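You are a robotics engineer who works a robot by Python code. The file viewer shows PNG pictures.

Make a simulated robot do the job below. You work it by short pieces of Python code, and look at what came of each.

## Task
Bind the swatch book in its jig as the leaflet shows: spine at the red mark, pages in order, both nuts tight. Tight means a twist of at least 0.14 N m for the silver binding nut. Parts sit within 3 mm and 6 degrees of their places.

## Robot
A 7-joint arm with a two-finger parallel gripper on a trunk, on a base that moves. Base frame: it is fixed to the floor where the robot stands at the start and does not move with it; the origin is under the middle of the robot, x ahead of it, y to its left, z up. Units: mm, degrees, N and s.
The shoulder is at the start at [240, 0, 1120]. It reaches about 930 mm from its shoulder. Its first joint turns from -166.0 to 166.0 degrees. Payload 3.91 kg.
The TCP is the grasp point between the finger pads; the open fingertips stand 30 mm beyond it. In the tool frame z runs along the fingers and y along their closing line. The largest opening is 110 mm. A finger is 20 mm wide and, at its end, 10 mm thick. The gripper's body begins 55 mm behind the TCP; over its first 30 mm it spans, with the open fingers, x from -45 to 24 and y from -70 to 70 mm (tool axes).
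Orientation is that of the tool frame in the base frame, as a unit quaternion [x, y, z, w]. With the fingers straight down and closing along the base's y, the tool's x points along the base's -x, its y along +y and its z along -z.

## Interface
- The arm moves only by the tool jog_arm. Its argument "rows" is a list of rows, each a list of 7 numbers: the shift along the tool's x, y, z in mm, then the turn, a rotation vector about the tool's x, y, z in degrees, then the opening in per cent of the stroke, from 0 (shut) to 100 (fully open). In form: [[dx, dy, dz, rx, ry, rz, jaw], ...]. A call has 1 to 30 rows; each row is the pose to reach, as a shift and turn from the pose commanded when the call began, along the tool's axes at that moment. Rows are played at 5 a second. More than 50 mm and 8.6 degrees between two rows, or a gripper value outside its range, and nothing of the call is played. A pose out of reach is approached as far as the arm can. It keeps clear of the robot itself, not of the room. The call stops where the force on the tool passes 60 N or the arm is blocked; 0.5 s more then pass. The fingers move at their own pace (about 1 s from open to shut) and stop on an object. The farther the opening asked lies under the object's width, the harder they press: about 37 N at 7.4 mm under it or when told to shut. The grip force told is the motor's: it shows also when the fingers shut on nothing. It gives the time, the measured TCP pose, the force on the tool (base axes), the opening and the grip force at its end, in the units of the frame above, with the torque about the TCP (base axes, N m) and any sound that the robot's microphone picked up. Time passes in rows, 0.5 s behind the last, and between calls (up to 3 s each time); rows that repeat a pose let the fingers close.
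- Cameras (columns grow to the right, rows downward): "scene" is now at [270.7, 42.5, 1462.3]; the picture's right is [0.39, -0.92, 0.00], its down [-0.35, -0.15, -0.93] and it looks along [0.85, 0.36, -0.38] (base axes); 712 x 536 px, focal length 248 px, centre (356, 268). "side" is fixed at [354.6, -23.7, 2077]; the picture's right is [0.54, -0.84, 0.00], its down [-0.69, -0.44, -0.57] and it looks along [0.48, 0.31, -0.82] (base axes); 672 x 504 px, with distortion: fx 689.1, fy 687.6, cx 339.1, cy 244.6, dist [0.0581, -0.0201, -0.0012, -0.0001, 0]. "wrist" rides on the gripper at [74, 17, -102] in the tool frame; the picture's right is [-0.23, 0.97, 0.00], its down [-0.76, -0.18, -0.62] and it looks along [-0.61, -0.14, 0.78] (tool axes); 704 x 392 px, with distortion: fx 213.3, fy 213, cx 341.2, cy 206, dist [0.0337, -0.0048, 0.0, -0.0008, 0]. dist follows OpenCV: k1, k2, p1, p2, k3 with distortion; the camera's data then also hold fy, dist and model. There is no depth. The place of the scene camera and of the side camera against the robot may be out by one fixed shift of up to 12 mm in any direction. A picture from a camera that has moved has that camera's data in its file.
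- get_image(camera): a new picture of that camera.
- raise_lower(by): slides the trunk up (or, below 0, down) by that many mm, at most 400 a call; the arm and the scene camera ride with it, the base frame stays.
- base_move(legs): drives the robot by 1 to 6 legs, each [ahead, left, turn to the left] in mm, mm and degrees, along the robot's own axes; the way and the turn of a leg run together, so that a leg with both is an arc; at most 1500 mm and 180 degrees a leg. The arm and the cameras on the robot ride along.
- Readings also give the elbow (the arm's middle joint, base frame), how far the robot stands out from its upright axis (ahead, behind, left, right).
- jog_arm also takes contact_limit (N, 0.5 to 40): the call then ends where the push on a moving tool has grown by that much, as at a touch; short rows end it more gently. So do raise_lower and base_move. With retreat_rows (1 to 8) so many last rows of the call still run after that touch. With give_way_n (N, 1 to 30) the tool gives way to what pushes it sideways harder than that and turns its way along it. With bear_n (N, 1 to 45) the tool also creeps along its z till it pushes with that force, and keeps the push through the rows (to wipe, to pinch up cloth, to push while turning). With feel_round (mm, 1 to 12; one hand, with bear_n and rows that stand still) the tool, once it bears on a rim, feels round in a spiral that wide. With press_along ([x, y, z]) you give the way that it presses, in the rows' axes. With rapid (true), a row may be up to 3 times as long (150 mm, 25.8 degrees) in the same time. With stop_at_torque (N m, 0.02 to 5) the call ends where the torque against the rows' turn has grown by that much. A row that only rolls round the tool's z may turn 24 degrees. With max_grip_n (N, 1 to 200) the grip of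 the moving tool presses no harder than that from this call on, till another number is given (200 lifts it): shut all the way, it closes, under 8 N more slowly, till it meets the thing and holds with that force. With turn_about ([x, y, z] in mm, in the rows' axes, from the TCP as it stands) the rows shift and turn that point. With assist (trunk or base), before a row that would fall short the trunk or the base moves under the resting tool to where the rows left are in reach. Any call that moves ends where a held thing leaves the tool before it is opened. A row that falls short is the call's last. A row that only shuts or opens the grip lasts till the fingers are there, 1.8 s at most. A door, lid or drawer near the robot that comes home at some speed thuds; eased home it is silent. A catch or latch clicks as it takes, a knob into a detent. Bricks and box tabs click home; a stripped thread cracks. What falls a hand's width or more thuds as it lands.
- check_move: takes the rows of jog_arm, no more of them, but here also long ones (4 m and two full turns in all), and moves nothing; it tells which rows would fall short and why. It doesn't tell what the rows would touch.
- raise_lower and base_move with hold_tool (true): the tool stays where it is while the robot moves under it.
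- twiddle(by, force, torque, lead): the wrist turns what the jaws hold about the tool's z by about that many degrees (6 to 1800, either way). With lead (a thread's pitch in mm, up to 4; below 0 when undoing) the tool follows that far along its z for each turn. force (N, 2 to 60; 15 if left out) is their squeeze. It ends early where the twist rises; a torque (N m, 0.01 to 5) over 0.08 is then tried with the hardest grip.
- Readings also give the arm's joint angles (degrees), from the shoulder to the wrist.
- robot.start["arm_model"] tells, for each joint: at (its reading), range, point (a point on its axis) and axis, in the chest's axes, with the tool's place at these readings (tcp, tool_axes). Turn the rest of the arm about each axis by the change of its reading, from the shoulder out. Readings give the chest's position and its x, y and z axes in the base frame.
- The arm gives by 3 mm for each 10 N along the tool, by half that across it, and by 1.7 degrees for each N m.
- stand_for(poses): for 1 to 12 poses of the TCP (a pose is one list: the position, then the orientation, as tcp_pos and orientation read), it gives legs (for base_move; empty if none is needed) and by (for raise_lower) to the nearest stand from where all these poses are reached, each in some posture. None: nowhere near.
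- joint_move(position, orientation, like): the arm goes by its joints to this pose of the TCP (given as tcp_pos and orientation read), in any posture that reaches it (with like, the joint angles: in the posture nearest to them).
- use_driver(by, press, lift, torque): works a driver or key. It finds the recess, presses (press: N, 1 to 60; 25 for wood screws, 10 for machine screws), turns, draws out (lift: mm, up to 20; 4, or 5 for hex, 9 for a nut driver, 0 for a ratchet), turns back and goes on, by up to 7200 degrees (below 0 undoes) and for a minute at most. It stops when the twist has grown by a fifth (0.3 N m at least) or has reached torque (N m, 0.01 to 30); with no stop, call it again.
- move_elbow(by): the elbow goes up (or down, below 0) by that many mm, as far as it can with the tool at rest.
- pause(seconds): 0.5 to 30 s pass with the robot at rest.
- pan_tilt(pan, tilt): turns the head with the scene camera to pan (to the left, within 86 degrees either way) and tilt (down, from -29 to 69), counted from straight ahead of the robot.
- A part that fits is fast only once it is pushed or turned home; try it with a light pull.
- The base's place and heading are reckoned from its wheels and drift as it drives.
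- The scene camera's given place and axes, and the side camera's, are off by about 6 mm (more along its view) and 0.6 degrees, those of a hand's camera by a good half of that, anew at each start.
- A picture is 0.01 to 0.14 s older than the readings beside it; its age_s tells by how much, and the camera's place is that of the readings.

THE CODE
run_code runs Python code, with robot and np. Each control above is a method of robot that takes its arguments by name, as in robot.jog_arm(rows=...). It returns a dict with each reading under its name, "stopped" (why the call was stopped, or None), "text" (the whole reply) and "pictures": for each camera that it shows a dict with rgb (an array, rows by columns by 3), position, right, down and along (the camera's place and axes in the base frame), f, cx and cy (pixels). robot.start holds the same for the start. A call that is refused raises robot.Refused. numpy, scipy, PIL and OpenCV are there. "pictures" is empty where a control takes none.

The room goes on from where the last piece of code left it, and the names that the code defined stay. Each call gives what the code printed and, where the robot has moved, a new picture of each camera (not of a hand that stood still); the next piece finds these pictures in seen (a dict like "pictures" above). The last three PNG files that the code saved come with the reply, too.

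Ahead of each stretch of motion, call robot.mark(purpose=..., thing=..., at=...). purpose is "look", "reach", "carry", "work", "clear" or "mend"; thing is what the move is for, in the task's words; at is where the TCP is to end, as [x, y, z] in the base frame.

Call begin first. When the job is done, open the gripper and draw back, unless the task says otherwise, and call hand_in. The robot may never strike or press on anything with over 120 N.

Request:
begin()

```text
The code runs in /workdir/runs/start0.
time: 0.0
tcp_pos: [378.5, -272.2, 1123.3]
orientation: [0.0, 1.0, 0.0, 0.0]
force: [0.8, 0.5, -0.9]
wrist_torque: [-0.01, 0.04, 0.03]
opening: 109.9
finger_force: 0.0
joint angles: [-3.0, 99.5, 56.3, 129.6, 59.9, 108.4, 45.5]
elbow: [593.8, -12.4, 1197.9]
trunk travel left (down, up): [-635.0, 47.0]
robot x, y, heading: [-0.2, 1.8, -0.1]
stands out: [666.0, 340.0, 340.0, 342.0]
chest position: [140.1, 0.0, 1119.8]
chest axes: [[1.0, 0.0, 0.0], [0.0, 1.0, 0.0], [0.0, 0.0, 1.0]]
head pan, tilt: [22.9, 22.3]
at 0 s; pictures: scene, wrist, side
```

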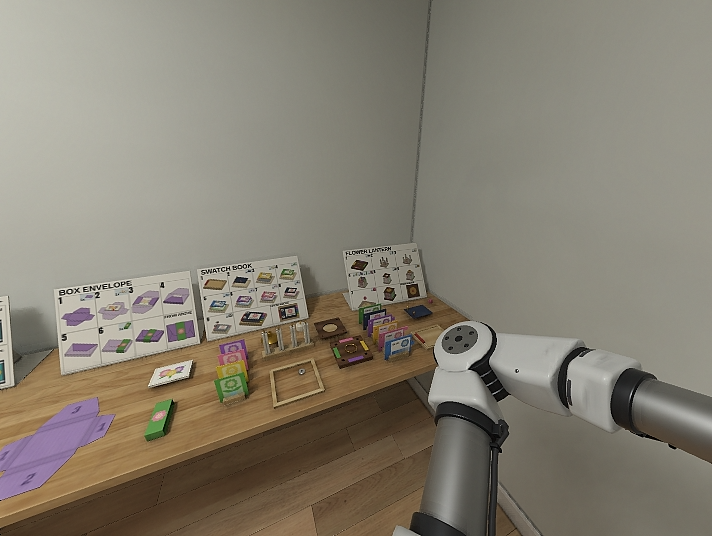

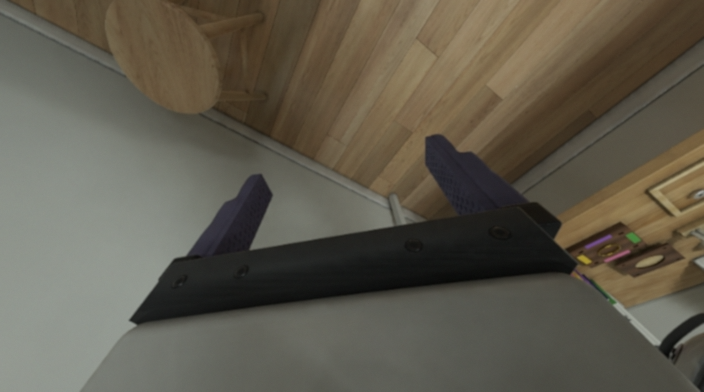

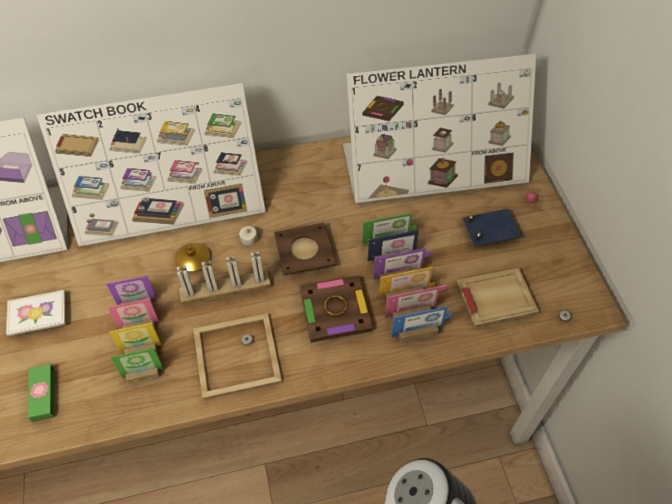

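```python
import numpy as np, cv2
from PIL import Image
print({k:(v if k!='pictures' else None) for k,v in robot.start.items() if k!='text'})
P=robot.start['pictures']
for k,v in P.items():
    print(k,{a:(b if a!='rgb' else b.shape) for a,b in v.items()})
def crop(img,box,s,name):
    im=Image.fromarray(np.asarray(img).astype(np.uint8)).crop(box)
    im=im.resize((int(im.width*s),int(im.height*s)),Image.LANCZOS); im.save(name)
crop(P['side']['rgb'],(30,80,280,250),5,'a.png')
crop(P['side']['rgb'],(340,170,630,360),4.5,'b.png')
crop(P['scene']['rgb'],(180,240,460,420),4.5,'c.png')
```

```text
{'stopped': None, 'time': 0.0, 'tcp_pos': [378.5, -272.2, 1123.3], 'orientation': [0.0, 1.0, 0.0, 0.0], 'force': [0.8, 0.5, -0.9], 'wrist_torque': [-0.01, 0.04, 0.03], 'opening': 109.9, 'finger_force': 0.0, 'joint angles': [-3.0, 99.5, 56.3, 129.6, 59.9, 108.4, 45.5], 'elbow': [593.8, -12.4, 1197.9], 'trunk travel left (down, up)': [-635.0, 47.0], 'robot x, y, heading': [-0.2, 1.8, -0.1], 'stands out': [666.0, 340.0, 340.0, 342.0], 'chest position': [140.1, 0.0, 1119.8], 'chest axes': [[1.0, 0.0, 0.0], [0.0, 1.0, 0.0], [0.0, 0.0, 1.0]], 'head pan, tilt': [22.9, 22.3], 'pictures': None, 'arm_model': {'at': [-2.96, 99.48, 56.34, 129.61, 59.91, 108.44, 45.47], 'range': [[-164.0, 164.0], [-66.0, 124.0], [-147.0, 147.0], [2.0, 147.0], [-164.0, 164.0], [-115.0, 115.0], [-172.0, 172.0]], 'point': [[100.0, 0.0, 100.0], [100.0, 0.0, 0.0], [206.4, 5.5, 17.8], [452.9, -11.2, 78.6], [402.0, -106.5, 131.8], [239.1, -272.1, 209.2], [239.1, -272.1, 139.2]], 'axis': [[0.0, 0.0, -1.0], [0.0516, -0.9987, 0.0], [0.985, 0.0509, 0.1646], [0.1654, -0.5465, -0.8209], [-0.6652, -0.6764, 0.3163], [0.713, -0.7012, -0.0002], [-0.0002, 0.0001, -1.0]], 'slides': [False, False, False, False, False, False, False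], 'tcp': [239.1, -272.1, 4.2], 'tool_axes': [[-1.0, -0.0001, 0.0002], [-0.0001, 1.0, 0.0001], [-0.0002, 0.0001, -1.0]]}}
scene {'position': array([ 270.7,   42.5, 1462.3]), 'right': array([ 0.3888, -0.9213,  0.    ]), 'down': array([-0.3494, -0.1474, -0.9253]), 'along': array([ 0.8525,  0.3598, -0.3792]), 'f': 247.9, 'cx': 356.0, 'cy': 268.0, 'age_s': 0.048, 'rgb': (536, 712, 3)}
wrist {'position': array([ 304.9, -254.6, 1226. ]), 'right': array([2.264e-01, 9.741e-01, 5.000e-04]), 'down': array([ 0.7614, -0.1773,  0.6235]), 'along': array([ 0.6074, -0.1408, -0.7819]), 'f': 213.3, 'cx': 341.2, 'cy': 206.0, 'fy': 213.0, 'dist': array([ 0.0337, -0.0048,  0.    , -0.0008,  0.    ]), 'model': 'radial', 'age_s': 0.032, 'rgb': (392, 704, 3)}
side {'position': array([ 354.6,  -23.7, 2077. ]), 'right': array([ 0.5394, -0.842 ,  0.    ]), 'down': array([-0.691 , -0.4427, -0.5714]), 'along': array([ 0.4811,  0.3082, -0.8207]), 'f': 689.1, 'cx': 339.1, 'cy': 244.6, 'fy': 687.6, 'dist': array([ 0.0581, -0.0201, -0.0012, -0.0001,  0.    ]), 'model': 'radial', 'age_s': 0.098, 'rgb': (504, 672, 3)}
at 0 s; pictures: a.png, b.png, c.png
```

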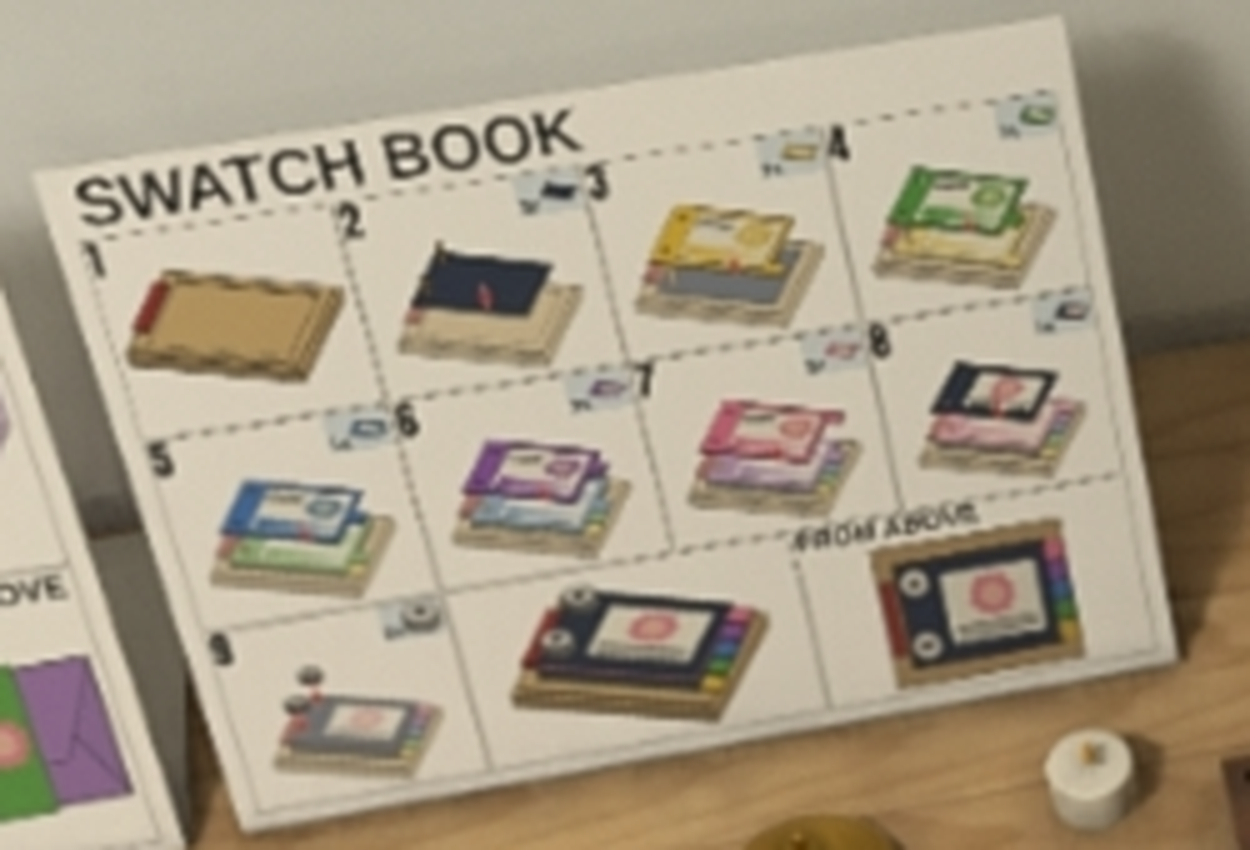

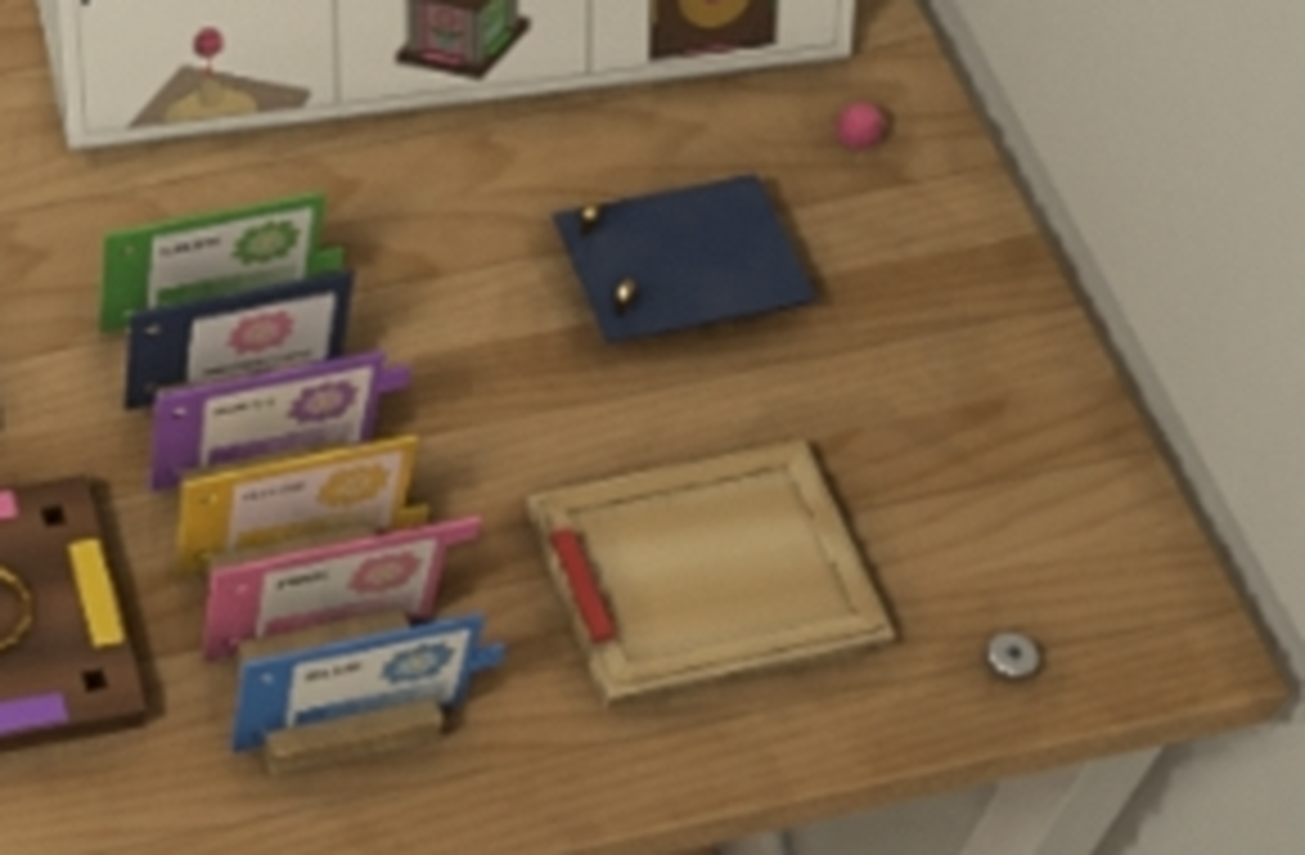

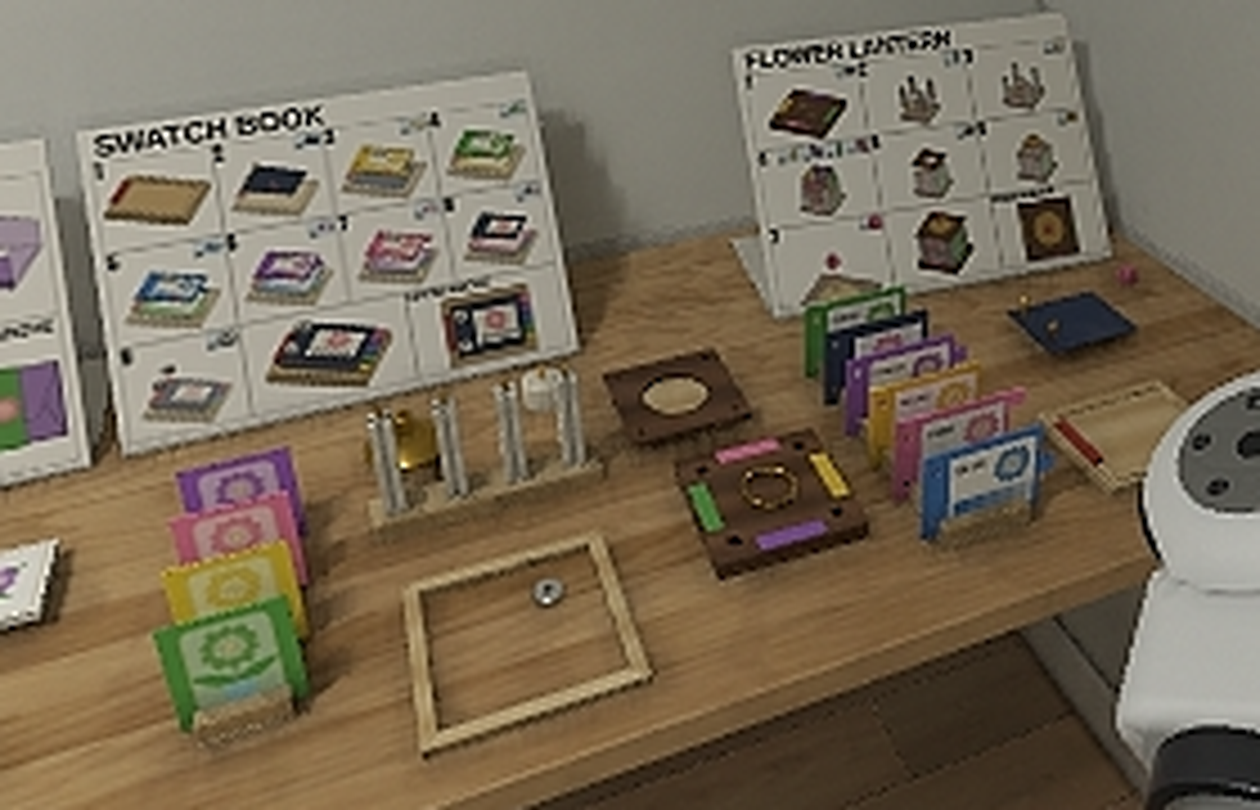

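```python
from scipy.spatial.transform import Rotation as Rot
np.set_printoptions(precision=2,suppress=True,linewidth=160)
def K(c): return np.array([[c['f'],0,c['cx']],[0,c.get('fy',c['f']),c['cy']],[0,0,1.]])
def RC(c):
    M=np.array([c['right'],c['down'],c['along']],float).T
    u,s,vt=np.linalg.svd(M); return u@vt
def ray(c,uv):
    d=np.array(c.get('dist',np.zeros(5)),float)
    n=cv2.undistortPointsIter(np.array([[uv]],float),K(c),d,None,None,(3,100,1e-9))[0,0]
    v=RC(c)@np.array([n[0],n[1],1]); return np.array(c['position'],float),v/np.linalg.norm(v)
def onz(c,uv,z):
    o,v=ray(c,uv); return o+v*(z-o[2])/v[2]
def proj(c,p):
    p=np.atleast_2d(np.array(p,float)); q=(p-np.array(c['position']))@RC(c)
    uv,_=cv2.projectPoints(q,np.zeros(3),np.zeros(3),K(c),np.array(c.get('dist',np.zeros(5)),float)); return uv[:,0].squeeze()
def tri(obs):
    A=np.zeros((3,3));b=np.zeros(3)
    for c,uv in obs:
        o,v=ray(c,uv); M=np.eye(3)-np.outer(v,v);A+=M;b+=M@o
    p=np.linalg.solve(A,b); return p,[np.round(proj(c,p)-uv,1).tolist() for c,uv in obs]
def cp(x,y,box,s): return ((x)/s+box[0]-0.5,(y)/s+box[1]-0.5)
S0,C0=P['side'],P['scene']
bb=(340,170);cb=(180,240)
pairs={'ball':(cp(862,125,bb,4.5),cp(1127,274,cb,4.5)),
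'nut2':((247,339.5),cp(547,591,cb,4.5)),
'coverFL':(cp(608,342,bb,4.5),cp(1058,357,cb,4.5)),
'coverFR':(cp(817,298,bb,4.5),cp(1136,327,cb,4.5)),
'jigFL':(cp(608,692,bb,4.5),cp(1112,487,cb,4.5)),
'jigBR':(cp(806,440,bb,4.5),cp(1160,382,cb,4.5)),
'blueTL':(cp(243,660,bb,4.5),cp(922,457,cb,4.5)),
'blueTR':(cp(484,617,bb,4.5),cp(1043,426,cb,4.5)),
'greenTL':(cp(105,235,bb,4.5),cp(805,305,cb,4.5)),
'greenTR':(cp(325,195,bb,4.5),cp(905,287,cb,4.5)),
'frameFL':((202.5,396),cp(422,752,cb,4.5)),
'frameFR':((282,380),cp(652,675,cb,4.5)),
}
for k,(a,b) in pairs.items(): print(k,*tri([(S0,a),(C0,b)]))
```

```text
ball [1431.08  134.1   834.7 ] [[3.5, 2.0], [-1.8, -0.6]]
nut2 [798.6  476.78 811.72] [[2.8, 0.4], [-1.7, -0.1]]
coverFL [1243.19  179.57  830.04] [[5.1, 2.9], [-2.8, -0.9]]
coverFR [1316.2   109.19  837.89] [[3.1, 1.9], [-1.7, -0.6]]
jigFL [1069.65   97.98  828.25] [[3.7, 2.4], [-2.3, -0.9]]
jigBR [1244.65   78.36  826.17] [[4.0, 2.6], [-2.3, -0.8]]
blueTL [961.65 232.55 895.25] [[3.0, 1.4], [-1.8, -0.5]]
blueTR [1034.94  153.69  897.4 ] [[3.3, 1.9], [-2.0, -0.7]]
greenTL [1120.62  398.43  904.15] [[3.5, 1.2], [-1.8, -0.4]]
greenTR [1201.31  324.38  897.56] [[3.5, 1.4], [-1.8, -0.4]]
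frameFL [659.62 481.97 796.58] [[3.0, 0.1], [-2.0, 0.1]]
frameFR [765.18 366.12 808.65] [[2.8, 0.7], [-1.8, -0.3]]
at 0 s; pictures: none, as the robot has not moved
```

```python
Z=812
for k,uv in {'edgeL':(0,464),'edgeM':(300,394),'edgeR':(628,323),'backR':(535,148),'jigFL':(474.6,323.3),'jigFR':(538.4,310.8),'jigBR':(518.6,267.3),'jigBL':(456.8,279.7),'nut1':(565,315),'nut2':(247,339.5),'covFL':(474.6,245.5),'covFR':(521,235.7),'covBR':(507.5,208.6),'covBL':(462.6,217),'rackFL':(399.5,341),'rackFR':(439,333)}.items():
    print(k,onz(S0,uv,Z))
for k,uv in {'legfoot':(519,443),'wallfloor1':(546,450),'wallfloor2':(575,500)}.items(): print(k,onz(S0,uv,0))
for k,uv in {'wf1':(500,490),'wf2':(540,535),'wf0':(425,390)}.items(): print(k,onz(C0,uv,0))
crop(S0['rgb'],(0,0,672,504),2,'a.png')
crop(C0['rgb'],(0,0,712,536),2,'b.png')
```

```text
edgeL [358.14 705.61 812.  ]
edgeM [757.38 324.35 812.  ]
edgeR [1250.38 -154.45  812.  ]
backR [1600.96  201.67  812.  ]
jigFL [1079.94  108.39  812.  ]
jigFR [1178.34   10.11  812.  ]
jigBR [1256.17   89.46  812.  ]
jigBL [1155.24  187.75  812.  ]
nut1 [1198.7   -39.87  812.  ]
nut2 [796.12 481.97 812.  ]
covFL [1257.06  195.59  812.  ]
covFR [1337.25  120.13  812.  ]
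covBR [1391.78  178.21  812.  ]
covBL [1314.3   254.29  812.  ]
rackFL [960.71 218.56 812.  ]
rackFR [1020.29  159.58  812.  ]
legfoot [1246.82 -101.46    0.  ]
wallfloor1 [1271.25 -178.06    0.  ]
wallfloor2 [1180.55 -304.12    0.  ]
wf1 [1197.42 -329.66    0.  ]
wf2 [1083.55 -470.67    0.  ]
wf0 [1652.72   96.46    0.  ]
at 0 s; pictures: a.png, b.png
```

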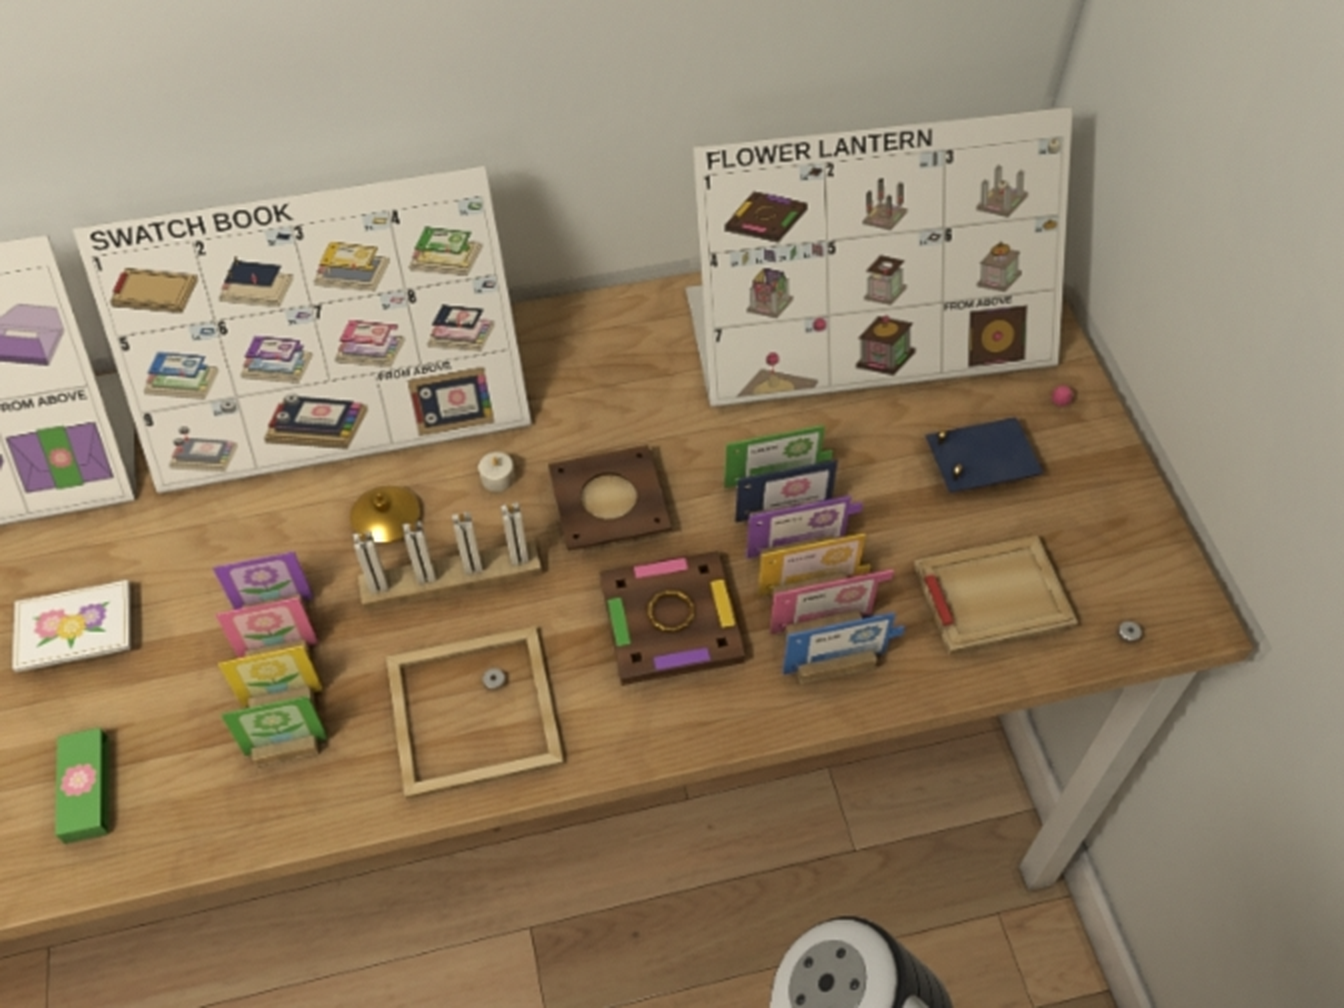

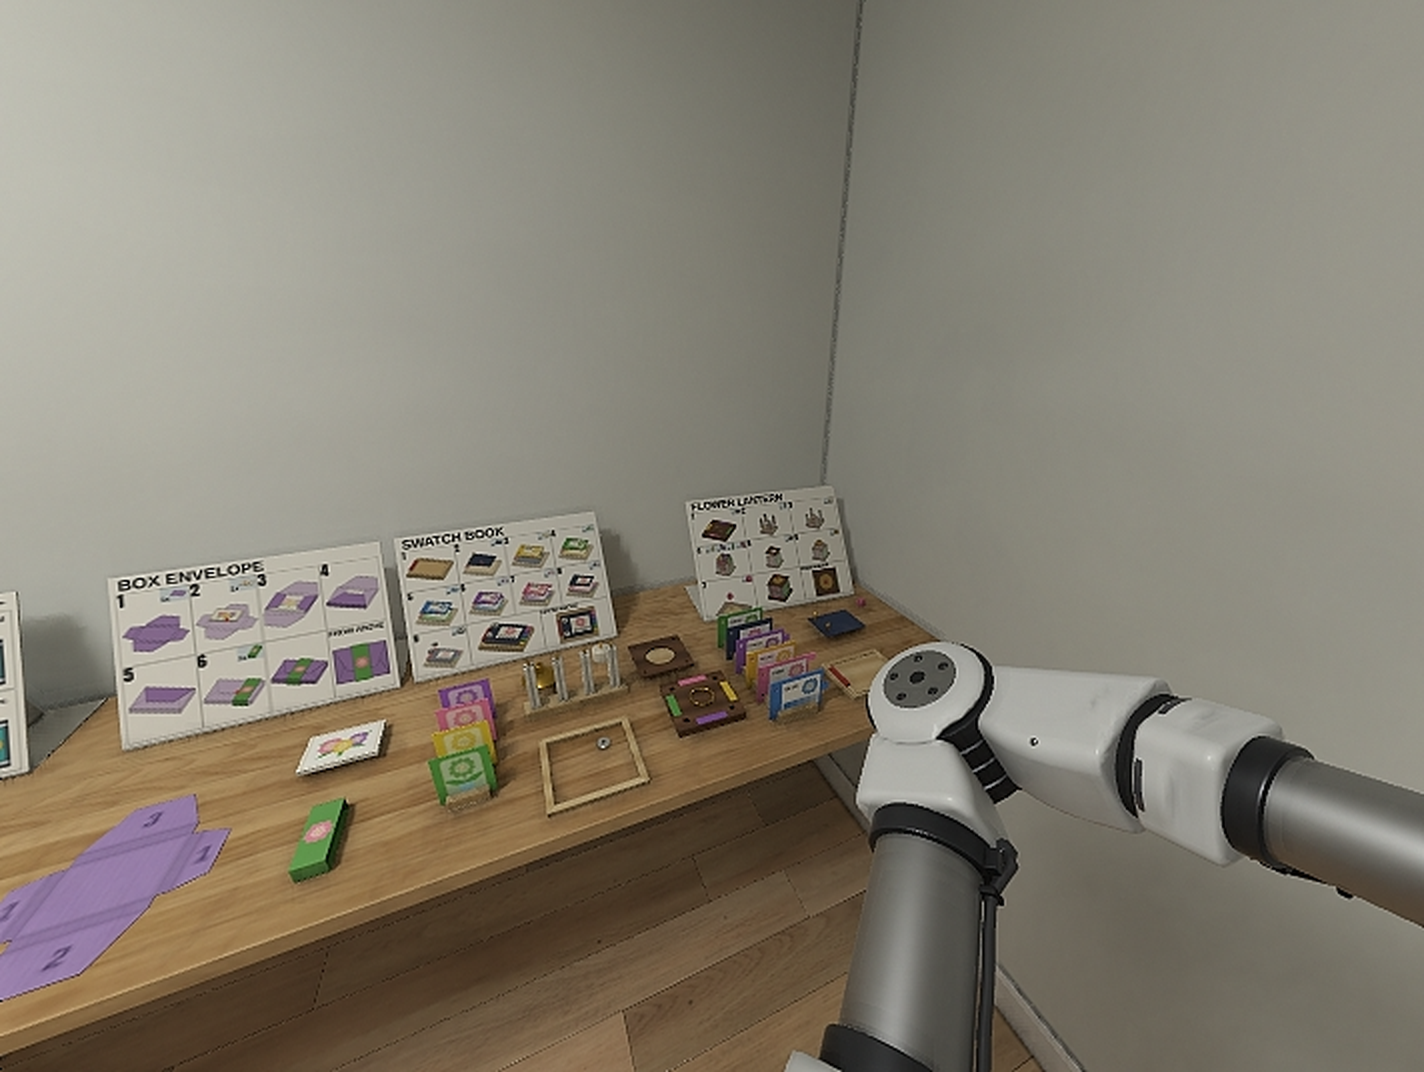

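```python
W0=P['wrist']
for k,uv,z in [('foot1',(262,17),0),('foot2',(266,97),0),('seat',(163,50),450),('seatedge',(220,85),450),('seatedge2',(200,28),450),('wall',(300,165),0),('wall2',(390,205),0),('leg',(393,196),0)]: print(k,onz(W0,uv,z))
crop(W0['rgb'],(0,0,704,392),2,'a.png')
HD=46.0
U=np.array([np.cos(np.radians(HD-90)),np.sin(np.radians(HD-90)),0]);V=np.array([-U[1],U[0],0]);ZZ=np.array([0,0,1.])
O=np.array([1250.,-154,0])
def B(u,v,z): return O+u*U+v*V+z*ZZ
def uvz(p): p=np.array(p,float)-O; return np.array([p@U,p@V,p[2]])
for k,uv in {'lanternBL':(355,202),'lanternBR':(530,182),'swBL':(78,245),'swBR':(265,212)}.items(): print(k,uvz(onz(S0,uv,815)))
R0=Rot.from_matrix(np.array([-U,V,-ZZ]).T)
q0=R0.as_quat();print(q0)
poses=[list(B(*p))+list(q0) for p in [(-180,296,845),(-235,124,850),(-116,47,845),(-768,143,845),(-420,80,915),(-420,300,915)]]
r=robot.stand_for(poses=[[float(x) for x in p] for p in poses]);print(r['text'])
```

```text
foot1 [ 181.84 -569.4     0.  ]
foot2 [ 465.6  -690.45    0.  ]
seat [ 232.1  -762.74  450.  ]
seatedge [ 344.25 -656.01  450.  ]
seatedge2 [ 211.7  -629.21  450.  ]
wall [ 872.79 -654.8     0.  ]
wall2 [1329.21 -125.5     0.  ]
leg [1252.23  -97.78    0.  ]
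lanternBL [-467.58  436.03  815.  ]
lanternBR [-49.65 398.18 815.  ]
swBL [-1094.12   458.7    815.  ]
swBR [-676.67  455.33  815.  ]
[0.37 0.93 0.   0.  ]
legs: [[525.0, 0.0, 0.0]]
by: 0.0
at 0 s; pictures: scene, wrist, side, a.png
```

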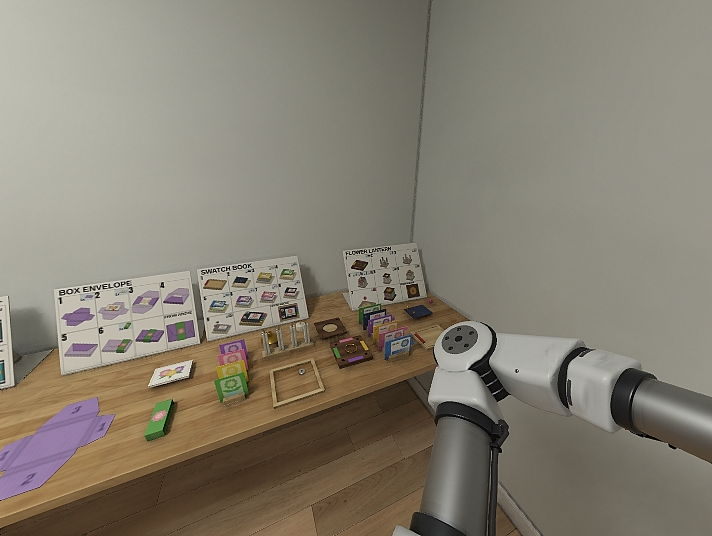

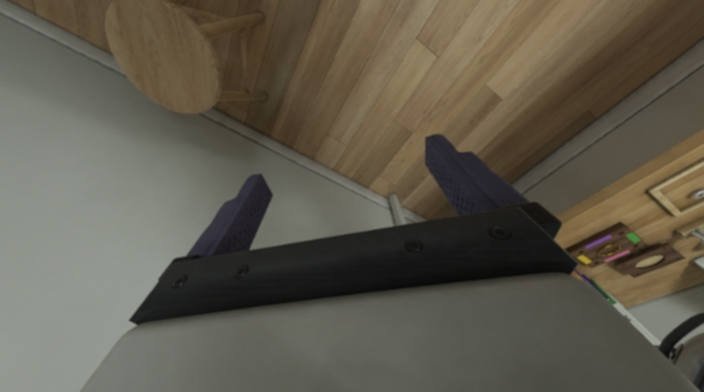

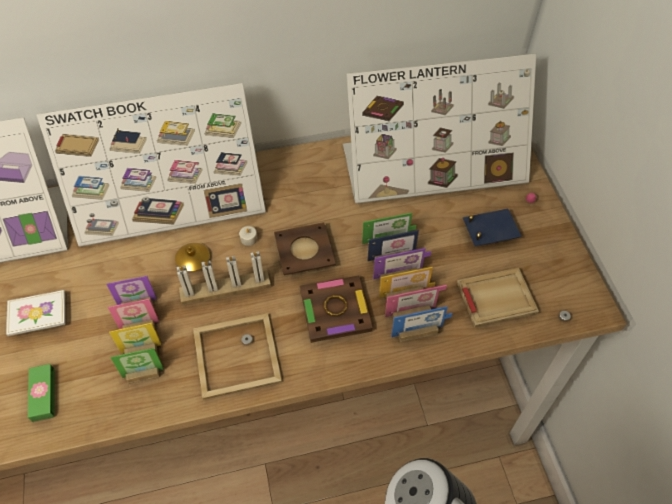

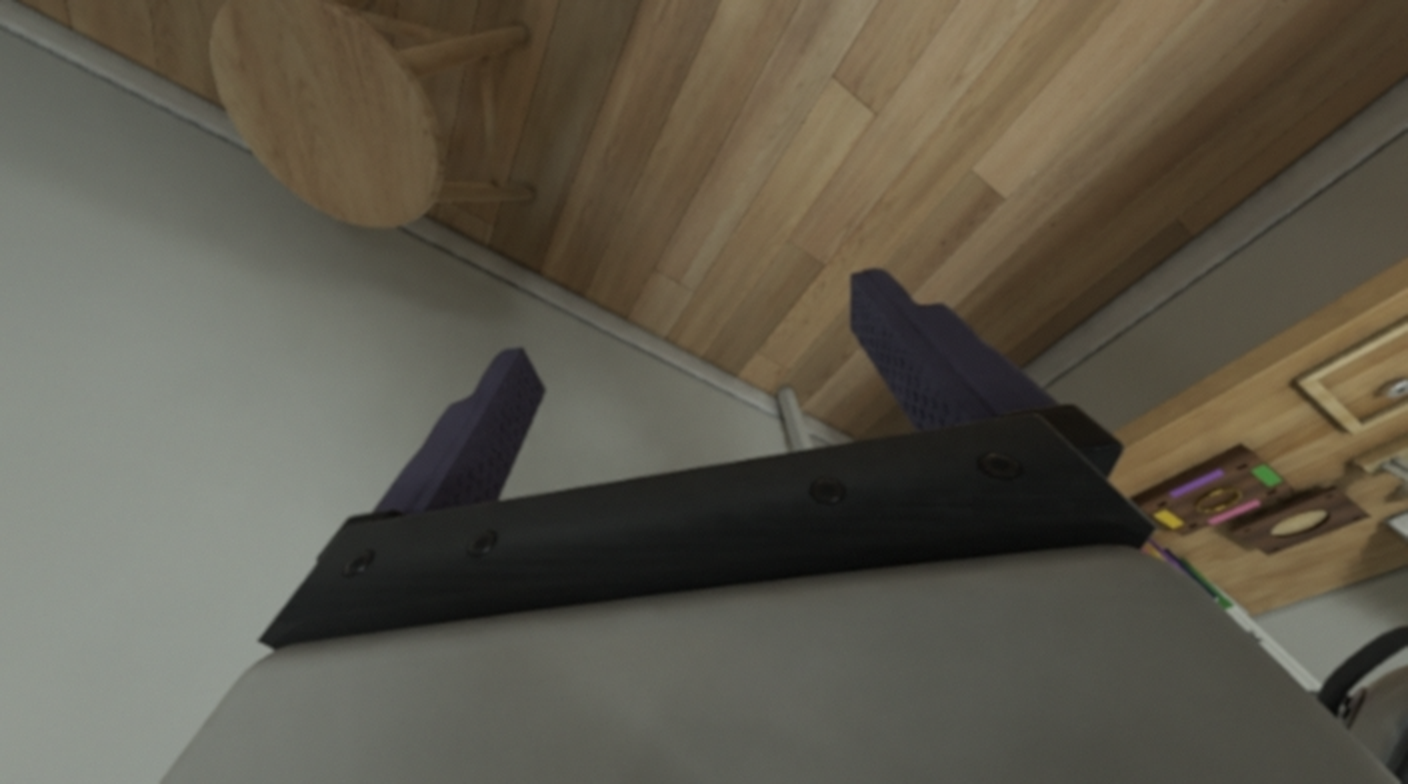

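```python
def show(r,keys=('stopped','time','tcp_pos','orientation','force','wrist_torque','opening','finger_force','joint angles','elbow')):
    print({k:r.get(k) for k in keys}); print('uvz',uvz(r['tcp_pos']))
robot.mark(purpose='reach',thing='back cover of the swatch book (drive up to the bench)',at=[993,-224,1123])
r=robot.base_move(legs=[[497,-251,25]]);print(r['text'])
r=robot.pan_tilt(pan=12,tilt=52);print(r['text'])
last=r
```

```text
time: 3.4
tcp_pos: [993.7, -210.5, 1124.3]
orientation: [-0.222, 0.975, 0.0, 0.0]
force: [-0.3, -0.1, 0.2]
wrist_torque: [0.0, -0.02, 0.0]
opening: 109.9
finger_force: 0.0
joint angles: [-3.0, 99.5, 56.3, 129.6, 59.9, 108.4, 45.5]
elbow: [1072.3, 120.4, 1198.7]
trunk travel left (down, up): [-635.0, 47.0]
robot x, y, heading: [532.9, -129.5, 25.6]
stands out: [666.0, 340.0, 340.0, 342.0]
chest position: [659.5, -68.1, 1120.8]
chest axes: [[0.9013, 0.4331, -0.0004], [-0.4331, 0.9013, 0.0], [0.0004, 0.0002, 1.0]]
head pan, tilt: [22.9, 22.3]
time: 4.8
tcp_pos: [993.9, -210.7, 1124.5]
orientation: [-0.222, 0.975, 0.0, 0.0]
force: [-0.5, -0.1, -0.2]
wrist_torque: [0.0, -0.02, -0.01]
opening: 109.9
finger_force: 0.0
joint angles: [-3.0, 99.5, 56.3, 129.6, 59.9, 108.4, 45.5]
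elbow: [1072.3, 120.4, 1198.7]
trunk travel left (down, up): [-635.0, 47.0]
robot x, y, heading: [533.3, -129.5, 25.6]
stands out: [666.0, 340.0, 340.0, 342.0]
chest position: [659.6, -68.2, 1120.8]
chest axes: [[0.9013, 0.4332, 0.0], [-0.4332, 0.9013, 0.0], [0.0, 0.0, 1.0]]
head pan, tilt: [11.9, 51.9]
at 5 s; pictures: scene, wrist, side
```

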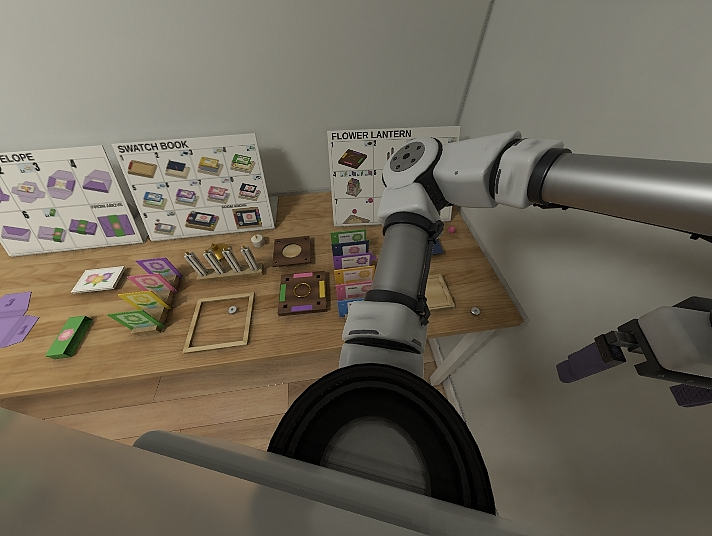

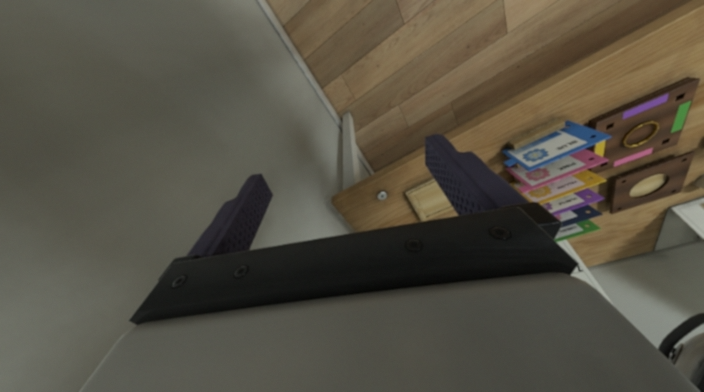

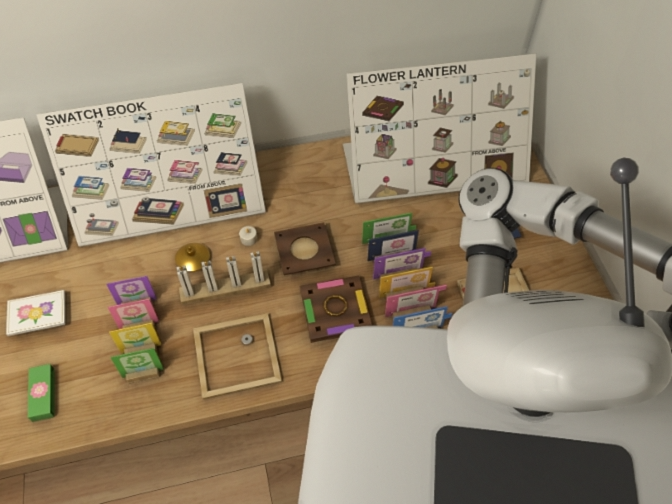

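```python
from scipy.interpolate import CubicSpline, PchipInterpolator
from scipy.spatial.transform import Slerp
import pickle
class St: pass
st=St(); st.p=np.array(last['tcp_pos'],float); st.R=Rot.from_quat(last['orientation']); st.jaw=100.; st.r=last
def ORI(yaw=0,tilt=0):
    # yaw about the vertical; tilt>0: the hand's body leans away from the robot (+v), about the page's long axis
    return Rot.from_rotvec(np.radians(yaw)*ZZ)*Rot.from_rotvec(-np.radians(tilt)*U)*R0
def rows_of(poses):
    out=[]
    for p,R,j in poses:
        d=st.R.inv().apply(np.array(p)-st.p); w=np.degrees((st.R.inv()*R).as_rotvec())
        out.append([float(x) for x in (*d,*w,min(100,max(0,j)))])
    return out
def plan(way,step=36,astep=6.5,nmin=2,ease=True):
    # way: list of (p,R,jaw); smooth path from the commanded pose
    pts=[(st.p,st.R,st.jaw)]+list(way)
    s=[0]
    for a,b in zip(pts[:-1],pts[1:]):
        s.append(s[-1]+max(np.linalg.norm(np.array(b[0])-a[0])/step,np.degrees((a[1].inv()*b[1]).magnitude())/astep,1e-3))
    s=np.array(s);Pp=np.array([[*uvz(p[0])] for p in pts])
    f=PchipInterpolator(s,Pp) if len(pts)>2 else (lambda t:Pp[0]+(Pp[1]-Pp[0])*t/s[-1])
    sl=Slerp(s,Rot.concatenate([p[1] for p in pts]));J=[p[2] for p in pts]
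    n=max(nmin,int(np.ceil(s[-1]))+(2 if ease and s[-1]>1.5 else 0))
    while True:
        w=np.ones(n)
        if ease and n>=5: w[0]=.45;w[1]=.85;w[-1]=.3;w[-2]=.7
        elif ease and n>=3: w[0]=.7;w[-1]=.5
        t=np.minimum(np.cumsum(w)/w.sum()*s[-1],s[-1])
        ps=[(B(*f(x)),sl(x),float(np.interp(x,s,J))) for x in t]
        q=[pts[0]]+ps
        if all(np.linalg.norm(a[0]-b[0])<49 and np.degrees((a[1].inv()*b[1]).magnitude())<8.4 for a,b in zip(q[:-1],q[1:])): return ps
        n+=1
LOG=[]
def play(ps,quiet=False,**kw):
    r=robot.jog_arm(rows=rows_of(ps),**kw); st.r=r
    if r['stopped'] or 'bear_n' in kw or 'give_way_n' in kw:
        st.p=np.array(r['tcp_pos'],float); st.R=Rot.from_quat(r['orientation'])
    else: st.p=np.array(ps[-1][0],float); st.R=ps[-1][1]
    st.jaw=ps[-1][2]; LOG.append({k:v for k,v in r.items() if k!='pictures'})
    if not quiet: rep(r)
    return r
def rep(r):
    Rm=Rot.from_quat(r['orientation']); f=np.array(r['force']);t=np.array(r['wrist_torque'])
    print('t',r['time'],'stop',r['stopped'],'| uvz',uvz(r['tcp_pos']),'cmd',uvz(st.p),'oriErr',np.degrees((Rm*st.R.inv()).as_rotvec()),'F',np.array([f@U,f@V,f[2]]),'T',np.array([t@U,t@V,t[2]]),'open',r['opening'],'grip',r['finger_force'],'q',r['joint angles'],'elb',uvz(r['elbow']).round())
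    ex=[l for l in r['text'].split('\n') if l.split(':')[0] not in ('time','tcp_pos','orientation','force','wrist_torque','opening','finger_force','joint angles','elbow','trunk travel left (down, up)','robot x, y, heading','stands out','chest position','chest axes','head pan, tilt')]
    if ex: print('   ',ex)
def go(way,**kw):
    pk={k:kw.pop(k) for k in ('step','astep','nmin','ease') if k in kw}
    return play(plan(way,**pk),**kw)
PICS={}
def snap(name):
    r=robot.get_image(camera='wrist'); c=dict(r['pictures']['wrist']); c['tcp']=np.array(st.r['tcp_pos'],float); c['q']=np.array(st.r['orientation']); c['open']=st.r['opening']; c['cmd']=(st.p.copy(),st.R); PICS[name]=c; return c
c=snap('s0'); print(robot.get_image(camera='wrist').keys())
print('nut1',uvz(onz(c,(382,196),822)),'corner',uvz(onz(c,(332,201),815)))
ps=plan([(B(-270,110,1010),ORI(),100)])
print(len(ps));print(robot.check_move(rows=rows_of(ps))['text'])
ps=plan([(B(-270,110,1010),ORI(),100),(B(-180,296,850),ORI(),100)])
print(len(ps));print(robot.check_move(rows=rows_of(ps))['text'])
```

```text
dict_keys(['stopped', 'text', 'taken', 'pictures'])
nut1 [-106.46   16.35  822.  ] corner [  2.63 -31.84 815.  ]
13
would fall short: row 12, 13 (row 12: joint 6, 7 at its end (1 is at the shoulder); short by 12.0 mm and 2.0 degrees; another posture of the arm reaches the last pose; with assist the robot looks for a place from which the rows are in reach)
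20
would fall short: row 11, 12, 13, 14, 15, 16, 17, 18, 19, 20 (row 11: joint 7 at its end (1 is at the shoulder); short by 4.0 mm and 1.0 degrees; another posture of the arm reaches the last pose; with assist the robot looks for a place from which the rows are in reach)
at 5 s; pictures: scene, wrist, side
```

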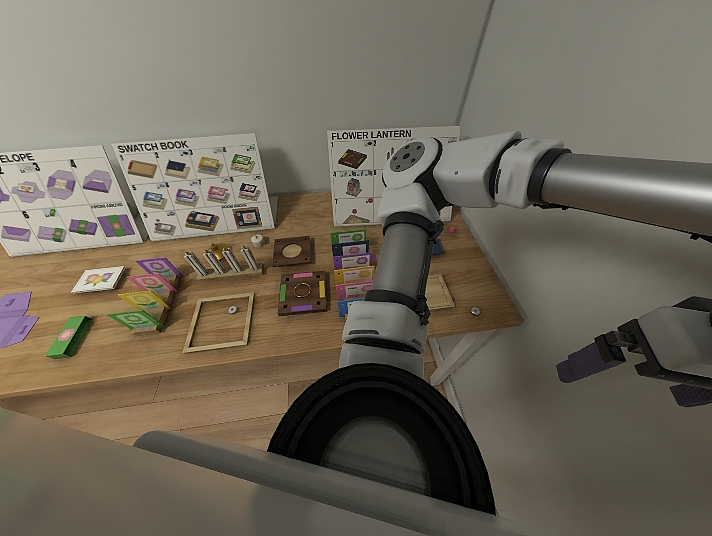

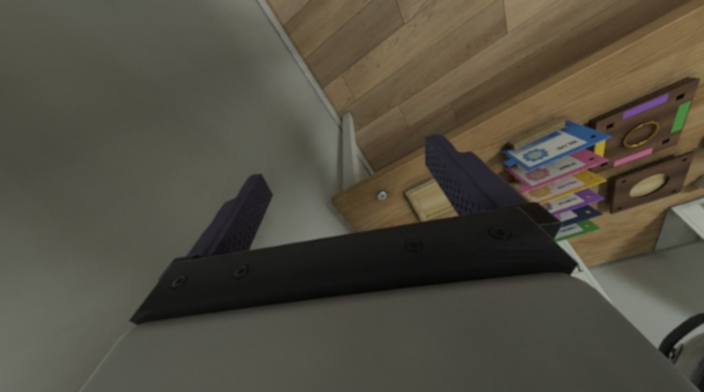

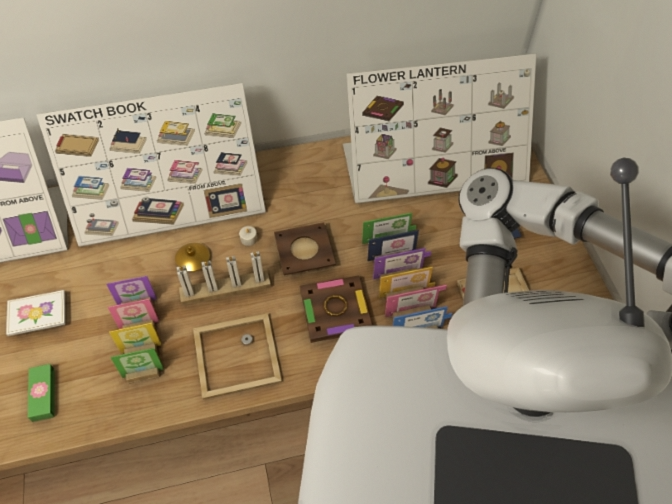

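```python
from scipy.optimize import least_squares
AM=robot.start['arm_model']; RNG=np.array(AM['range'])
def fk(q,r=None,pts=False):
    r=r or st.r
    Cp=np.array(r['chest position']);Ca=np.array(r['chest axes']).T
    Rm=np.eye(3);t=np.zeros(3);PP=[]
    for i in range(7):
        a=np.array(AM['axis'][i]);a=a/np.linalg.norm(a);p=np.array(AM['point'][i])
        PP.append(Cp+Ca@(Rm@p+t))
        Ri=Rot.from_rotvec(a*np.radians(q[i]-AM['at'][i])).as_matrix()
        t=t+Rm@(p-Ri@p);Rm=Rm@Ri
    p=Cp+Ca@(Rm@np.array(AM['tcp'])+t);R=Rot.from_matrix(Ca@Rm@np.array(AM['tool_axes']).T)
    return (p,R,PP) if pts else (p,R)
print(fk(st.r['joint angles'])[0],st.r['tcp_pos'])
def ik(p,R,q0,j3=None):
    def f(q):
        a,b=fk(q); e=[*(a-p),*(np.degrees((b*R.inv()).as_rotvec())*5)]
        if j3 is not None: e.append((q[2]-j3)*1.0)
        else: e+=list((q-np.array(q0))*0.01)
        return e
    s=least_squares(f,np.array(q0,float)); return s.x,np.abs(s.fun[:6]).max()
for j3 in (60,30,0,-30,-60):
  print('j3',j3)
  for nm,p,R in [('jig',B(-235,100,850),ORI()),('cover',B(-180,270,845),ORI()),('lay',B(-200,270,870),ORI(0,30)),('blue',B(-420,55,960),ORI()),('green',B(-420,280,915),ORI()),('nut1',B(-110,20,845),ORI()),('nut2',B(-760,120,845),ORI())]:
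    q,e=ik(p,R,[0,60,j3,90,0,30,100],j3); print('  ',nm,q.round(),round(e,1),uvz(fk(q,pts=True)[2][3]).round())
```

```text
[ 993.04 -209.86 1125.26] [993.9, -210.7, 1124.5]
j3 60
   jig [-39.  35.  60. 120. 138. 131. 203.] 0.0 [-490.  -34.  837.]
   cover [-28.  59.  60.  81. 128. 110. 212.] 0.0 [-459.   63.  949.]
   lay [-21.  70.  60.  52. 102. 120. 219.] 0.0 [-423.   89. 1013.]
   blue [-70.  50.  60. 140. 100. 137. 196.] 0.0 [-650.  -45.  904.]
   green [-57.  61.  60.  96. 120. 119. 227.] 0.0 [-619.   23.  962.]
   nut1 [-17.  38.  60. 116. 137. 128. 183.] 0.0 [-407.  -22.  847.]
   nut2 [-104.   45.   60.  106.  -46.  238.   94.] 0.0 [-712. -195.  879.]
j3 30
   jig [-15.  24.  30. 120. 162. 140. 223.] 0.0 [-417.  -85.  803.]
   cover [-12.  46.  30.  81. -25. 239.  47.] 0.0 [-392.   22.  895.]
   lay [-11.  61.  30.  52. 132. 131. 226.] 0.0 [-380.   68.  973.]
   blue [-43.  32.  30. 140. -54. 199.  35.] 0.0 [-518.  -48.  832.]
   green [-39.  46.  30.  96. 150. 134. 245.] 0.0 [-522.   17.  894.]
   nut1 [  5.  26.  30. 116. 161. 137. 203.] 0.0 [-354.  -96.  810.]
   nut2 [-84.  32.  30. 106. -21. 228. 113.] 0.0 [-636. -141.  833.]
j3 0
   jig [  11.   21.    0.  120.   -0. -141.   59.] 0.0 [-366. -117.  797.]
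   cover [   7.   43.    0.   81.   -0. -124.   63.] 0.0 [-326.  -14.  880.]
   lay [  1.  58.  -0.  52. 164. 137. 239.] 0.0 [-330.   46.  960.]
   blue [ -15.   28.   -0.  140.   -0. -168.   85.] 0.0 [-430.  -54.  820.]
   green [ -17.   42.    0.   96.   -0. -138.   87.] 0.0 [-435.   12.  877.]
   nut1 [  31.   23.    0.  116.   -0. -139.   39.] 0.0 [-315. -146.  803.]
   nut2 [ -60.   29.   -0.  106.   -0. -134.  130.] 0.0 [-580.  -97.  823.]
j3 -30
   jig [  37.   24.  -30.  120.   18. -140.   74.] 0.0 [-315. -147.  803.]
   cover [  26.   46.  -30.   81.   25. -121.   79.] 0.0 [-258.  -47.  895.]
   lay [ 14.  61. -30.  52.  20. 224.  76.] 0.0 [-278.   27.  973.]
   blue [  13.   32.  -30.  140.   54. -161.  134.] 0.0 [-344.  -64.  832.]
   green [   5.   46.  -30.   96.   30. -134.  109.] 0.0 [-347.    8.  894.]
   nut1 [  56.   26.  -30.  116.   19. -137.   55.] 0.0 [-275. -194.  810.]
   nut2 [ -36.   32.  -30.  106.   21. -132.  146.] 0.0 [-526.  -50.  833.]
j3 -60
   jig [  60.   35.  -60.  120.   42. -131.   95.] 0.0 [-235. -188.  837.]
   cover [  41.   59.  -60.   81.   52. -110.   94.] 0.0 [-185.  -77.  949.]
   lay [ 24.  70. -60.  52.  55. 231.  89.] 0.0 [-233.   14. 1013.]
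   blue [  40.   50.  -60.  140.   80. -137.  153.] 0.0 [-213.  -87.  904.]
   green [  23.   61.  -60.   96.   60. -119.  127.] 0.0 [-251.    2.  962.]
   nut1 [  79.   38.  -60.  116.   43. -128.   74.] 0.0 [-213. -261.  847.]
   nut2 [ -16.   45.  -60.  106.   46. -122.  165.] 0.0 [-459.   15.  880.]
at 5 s; pictures: none, as the robot has not moved
```

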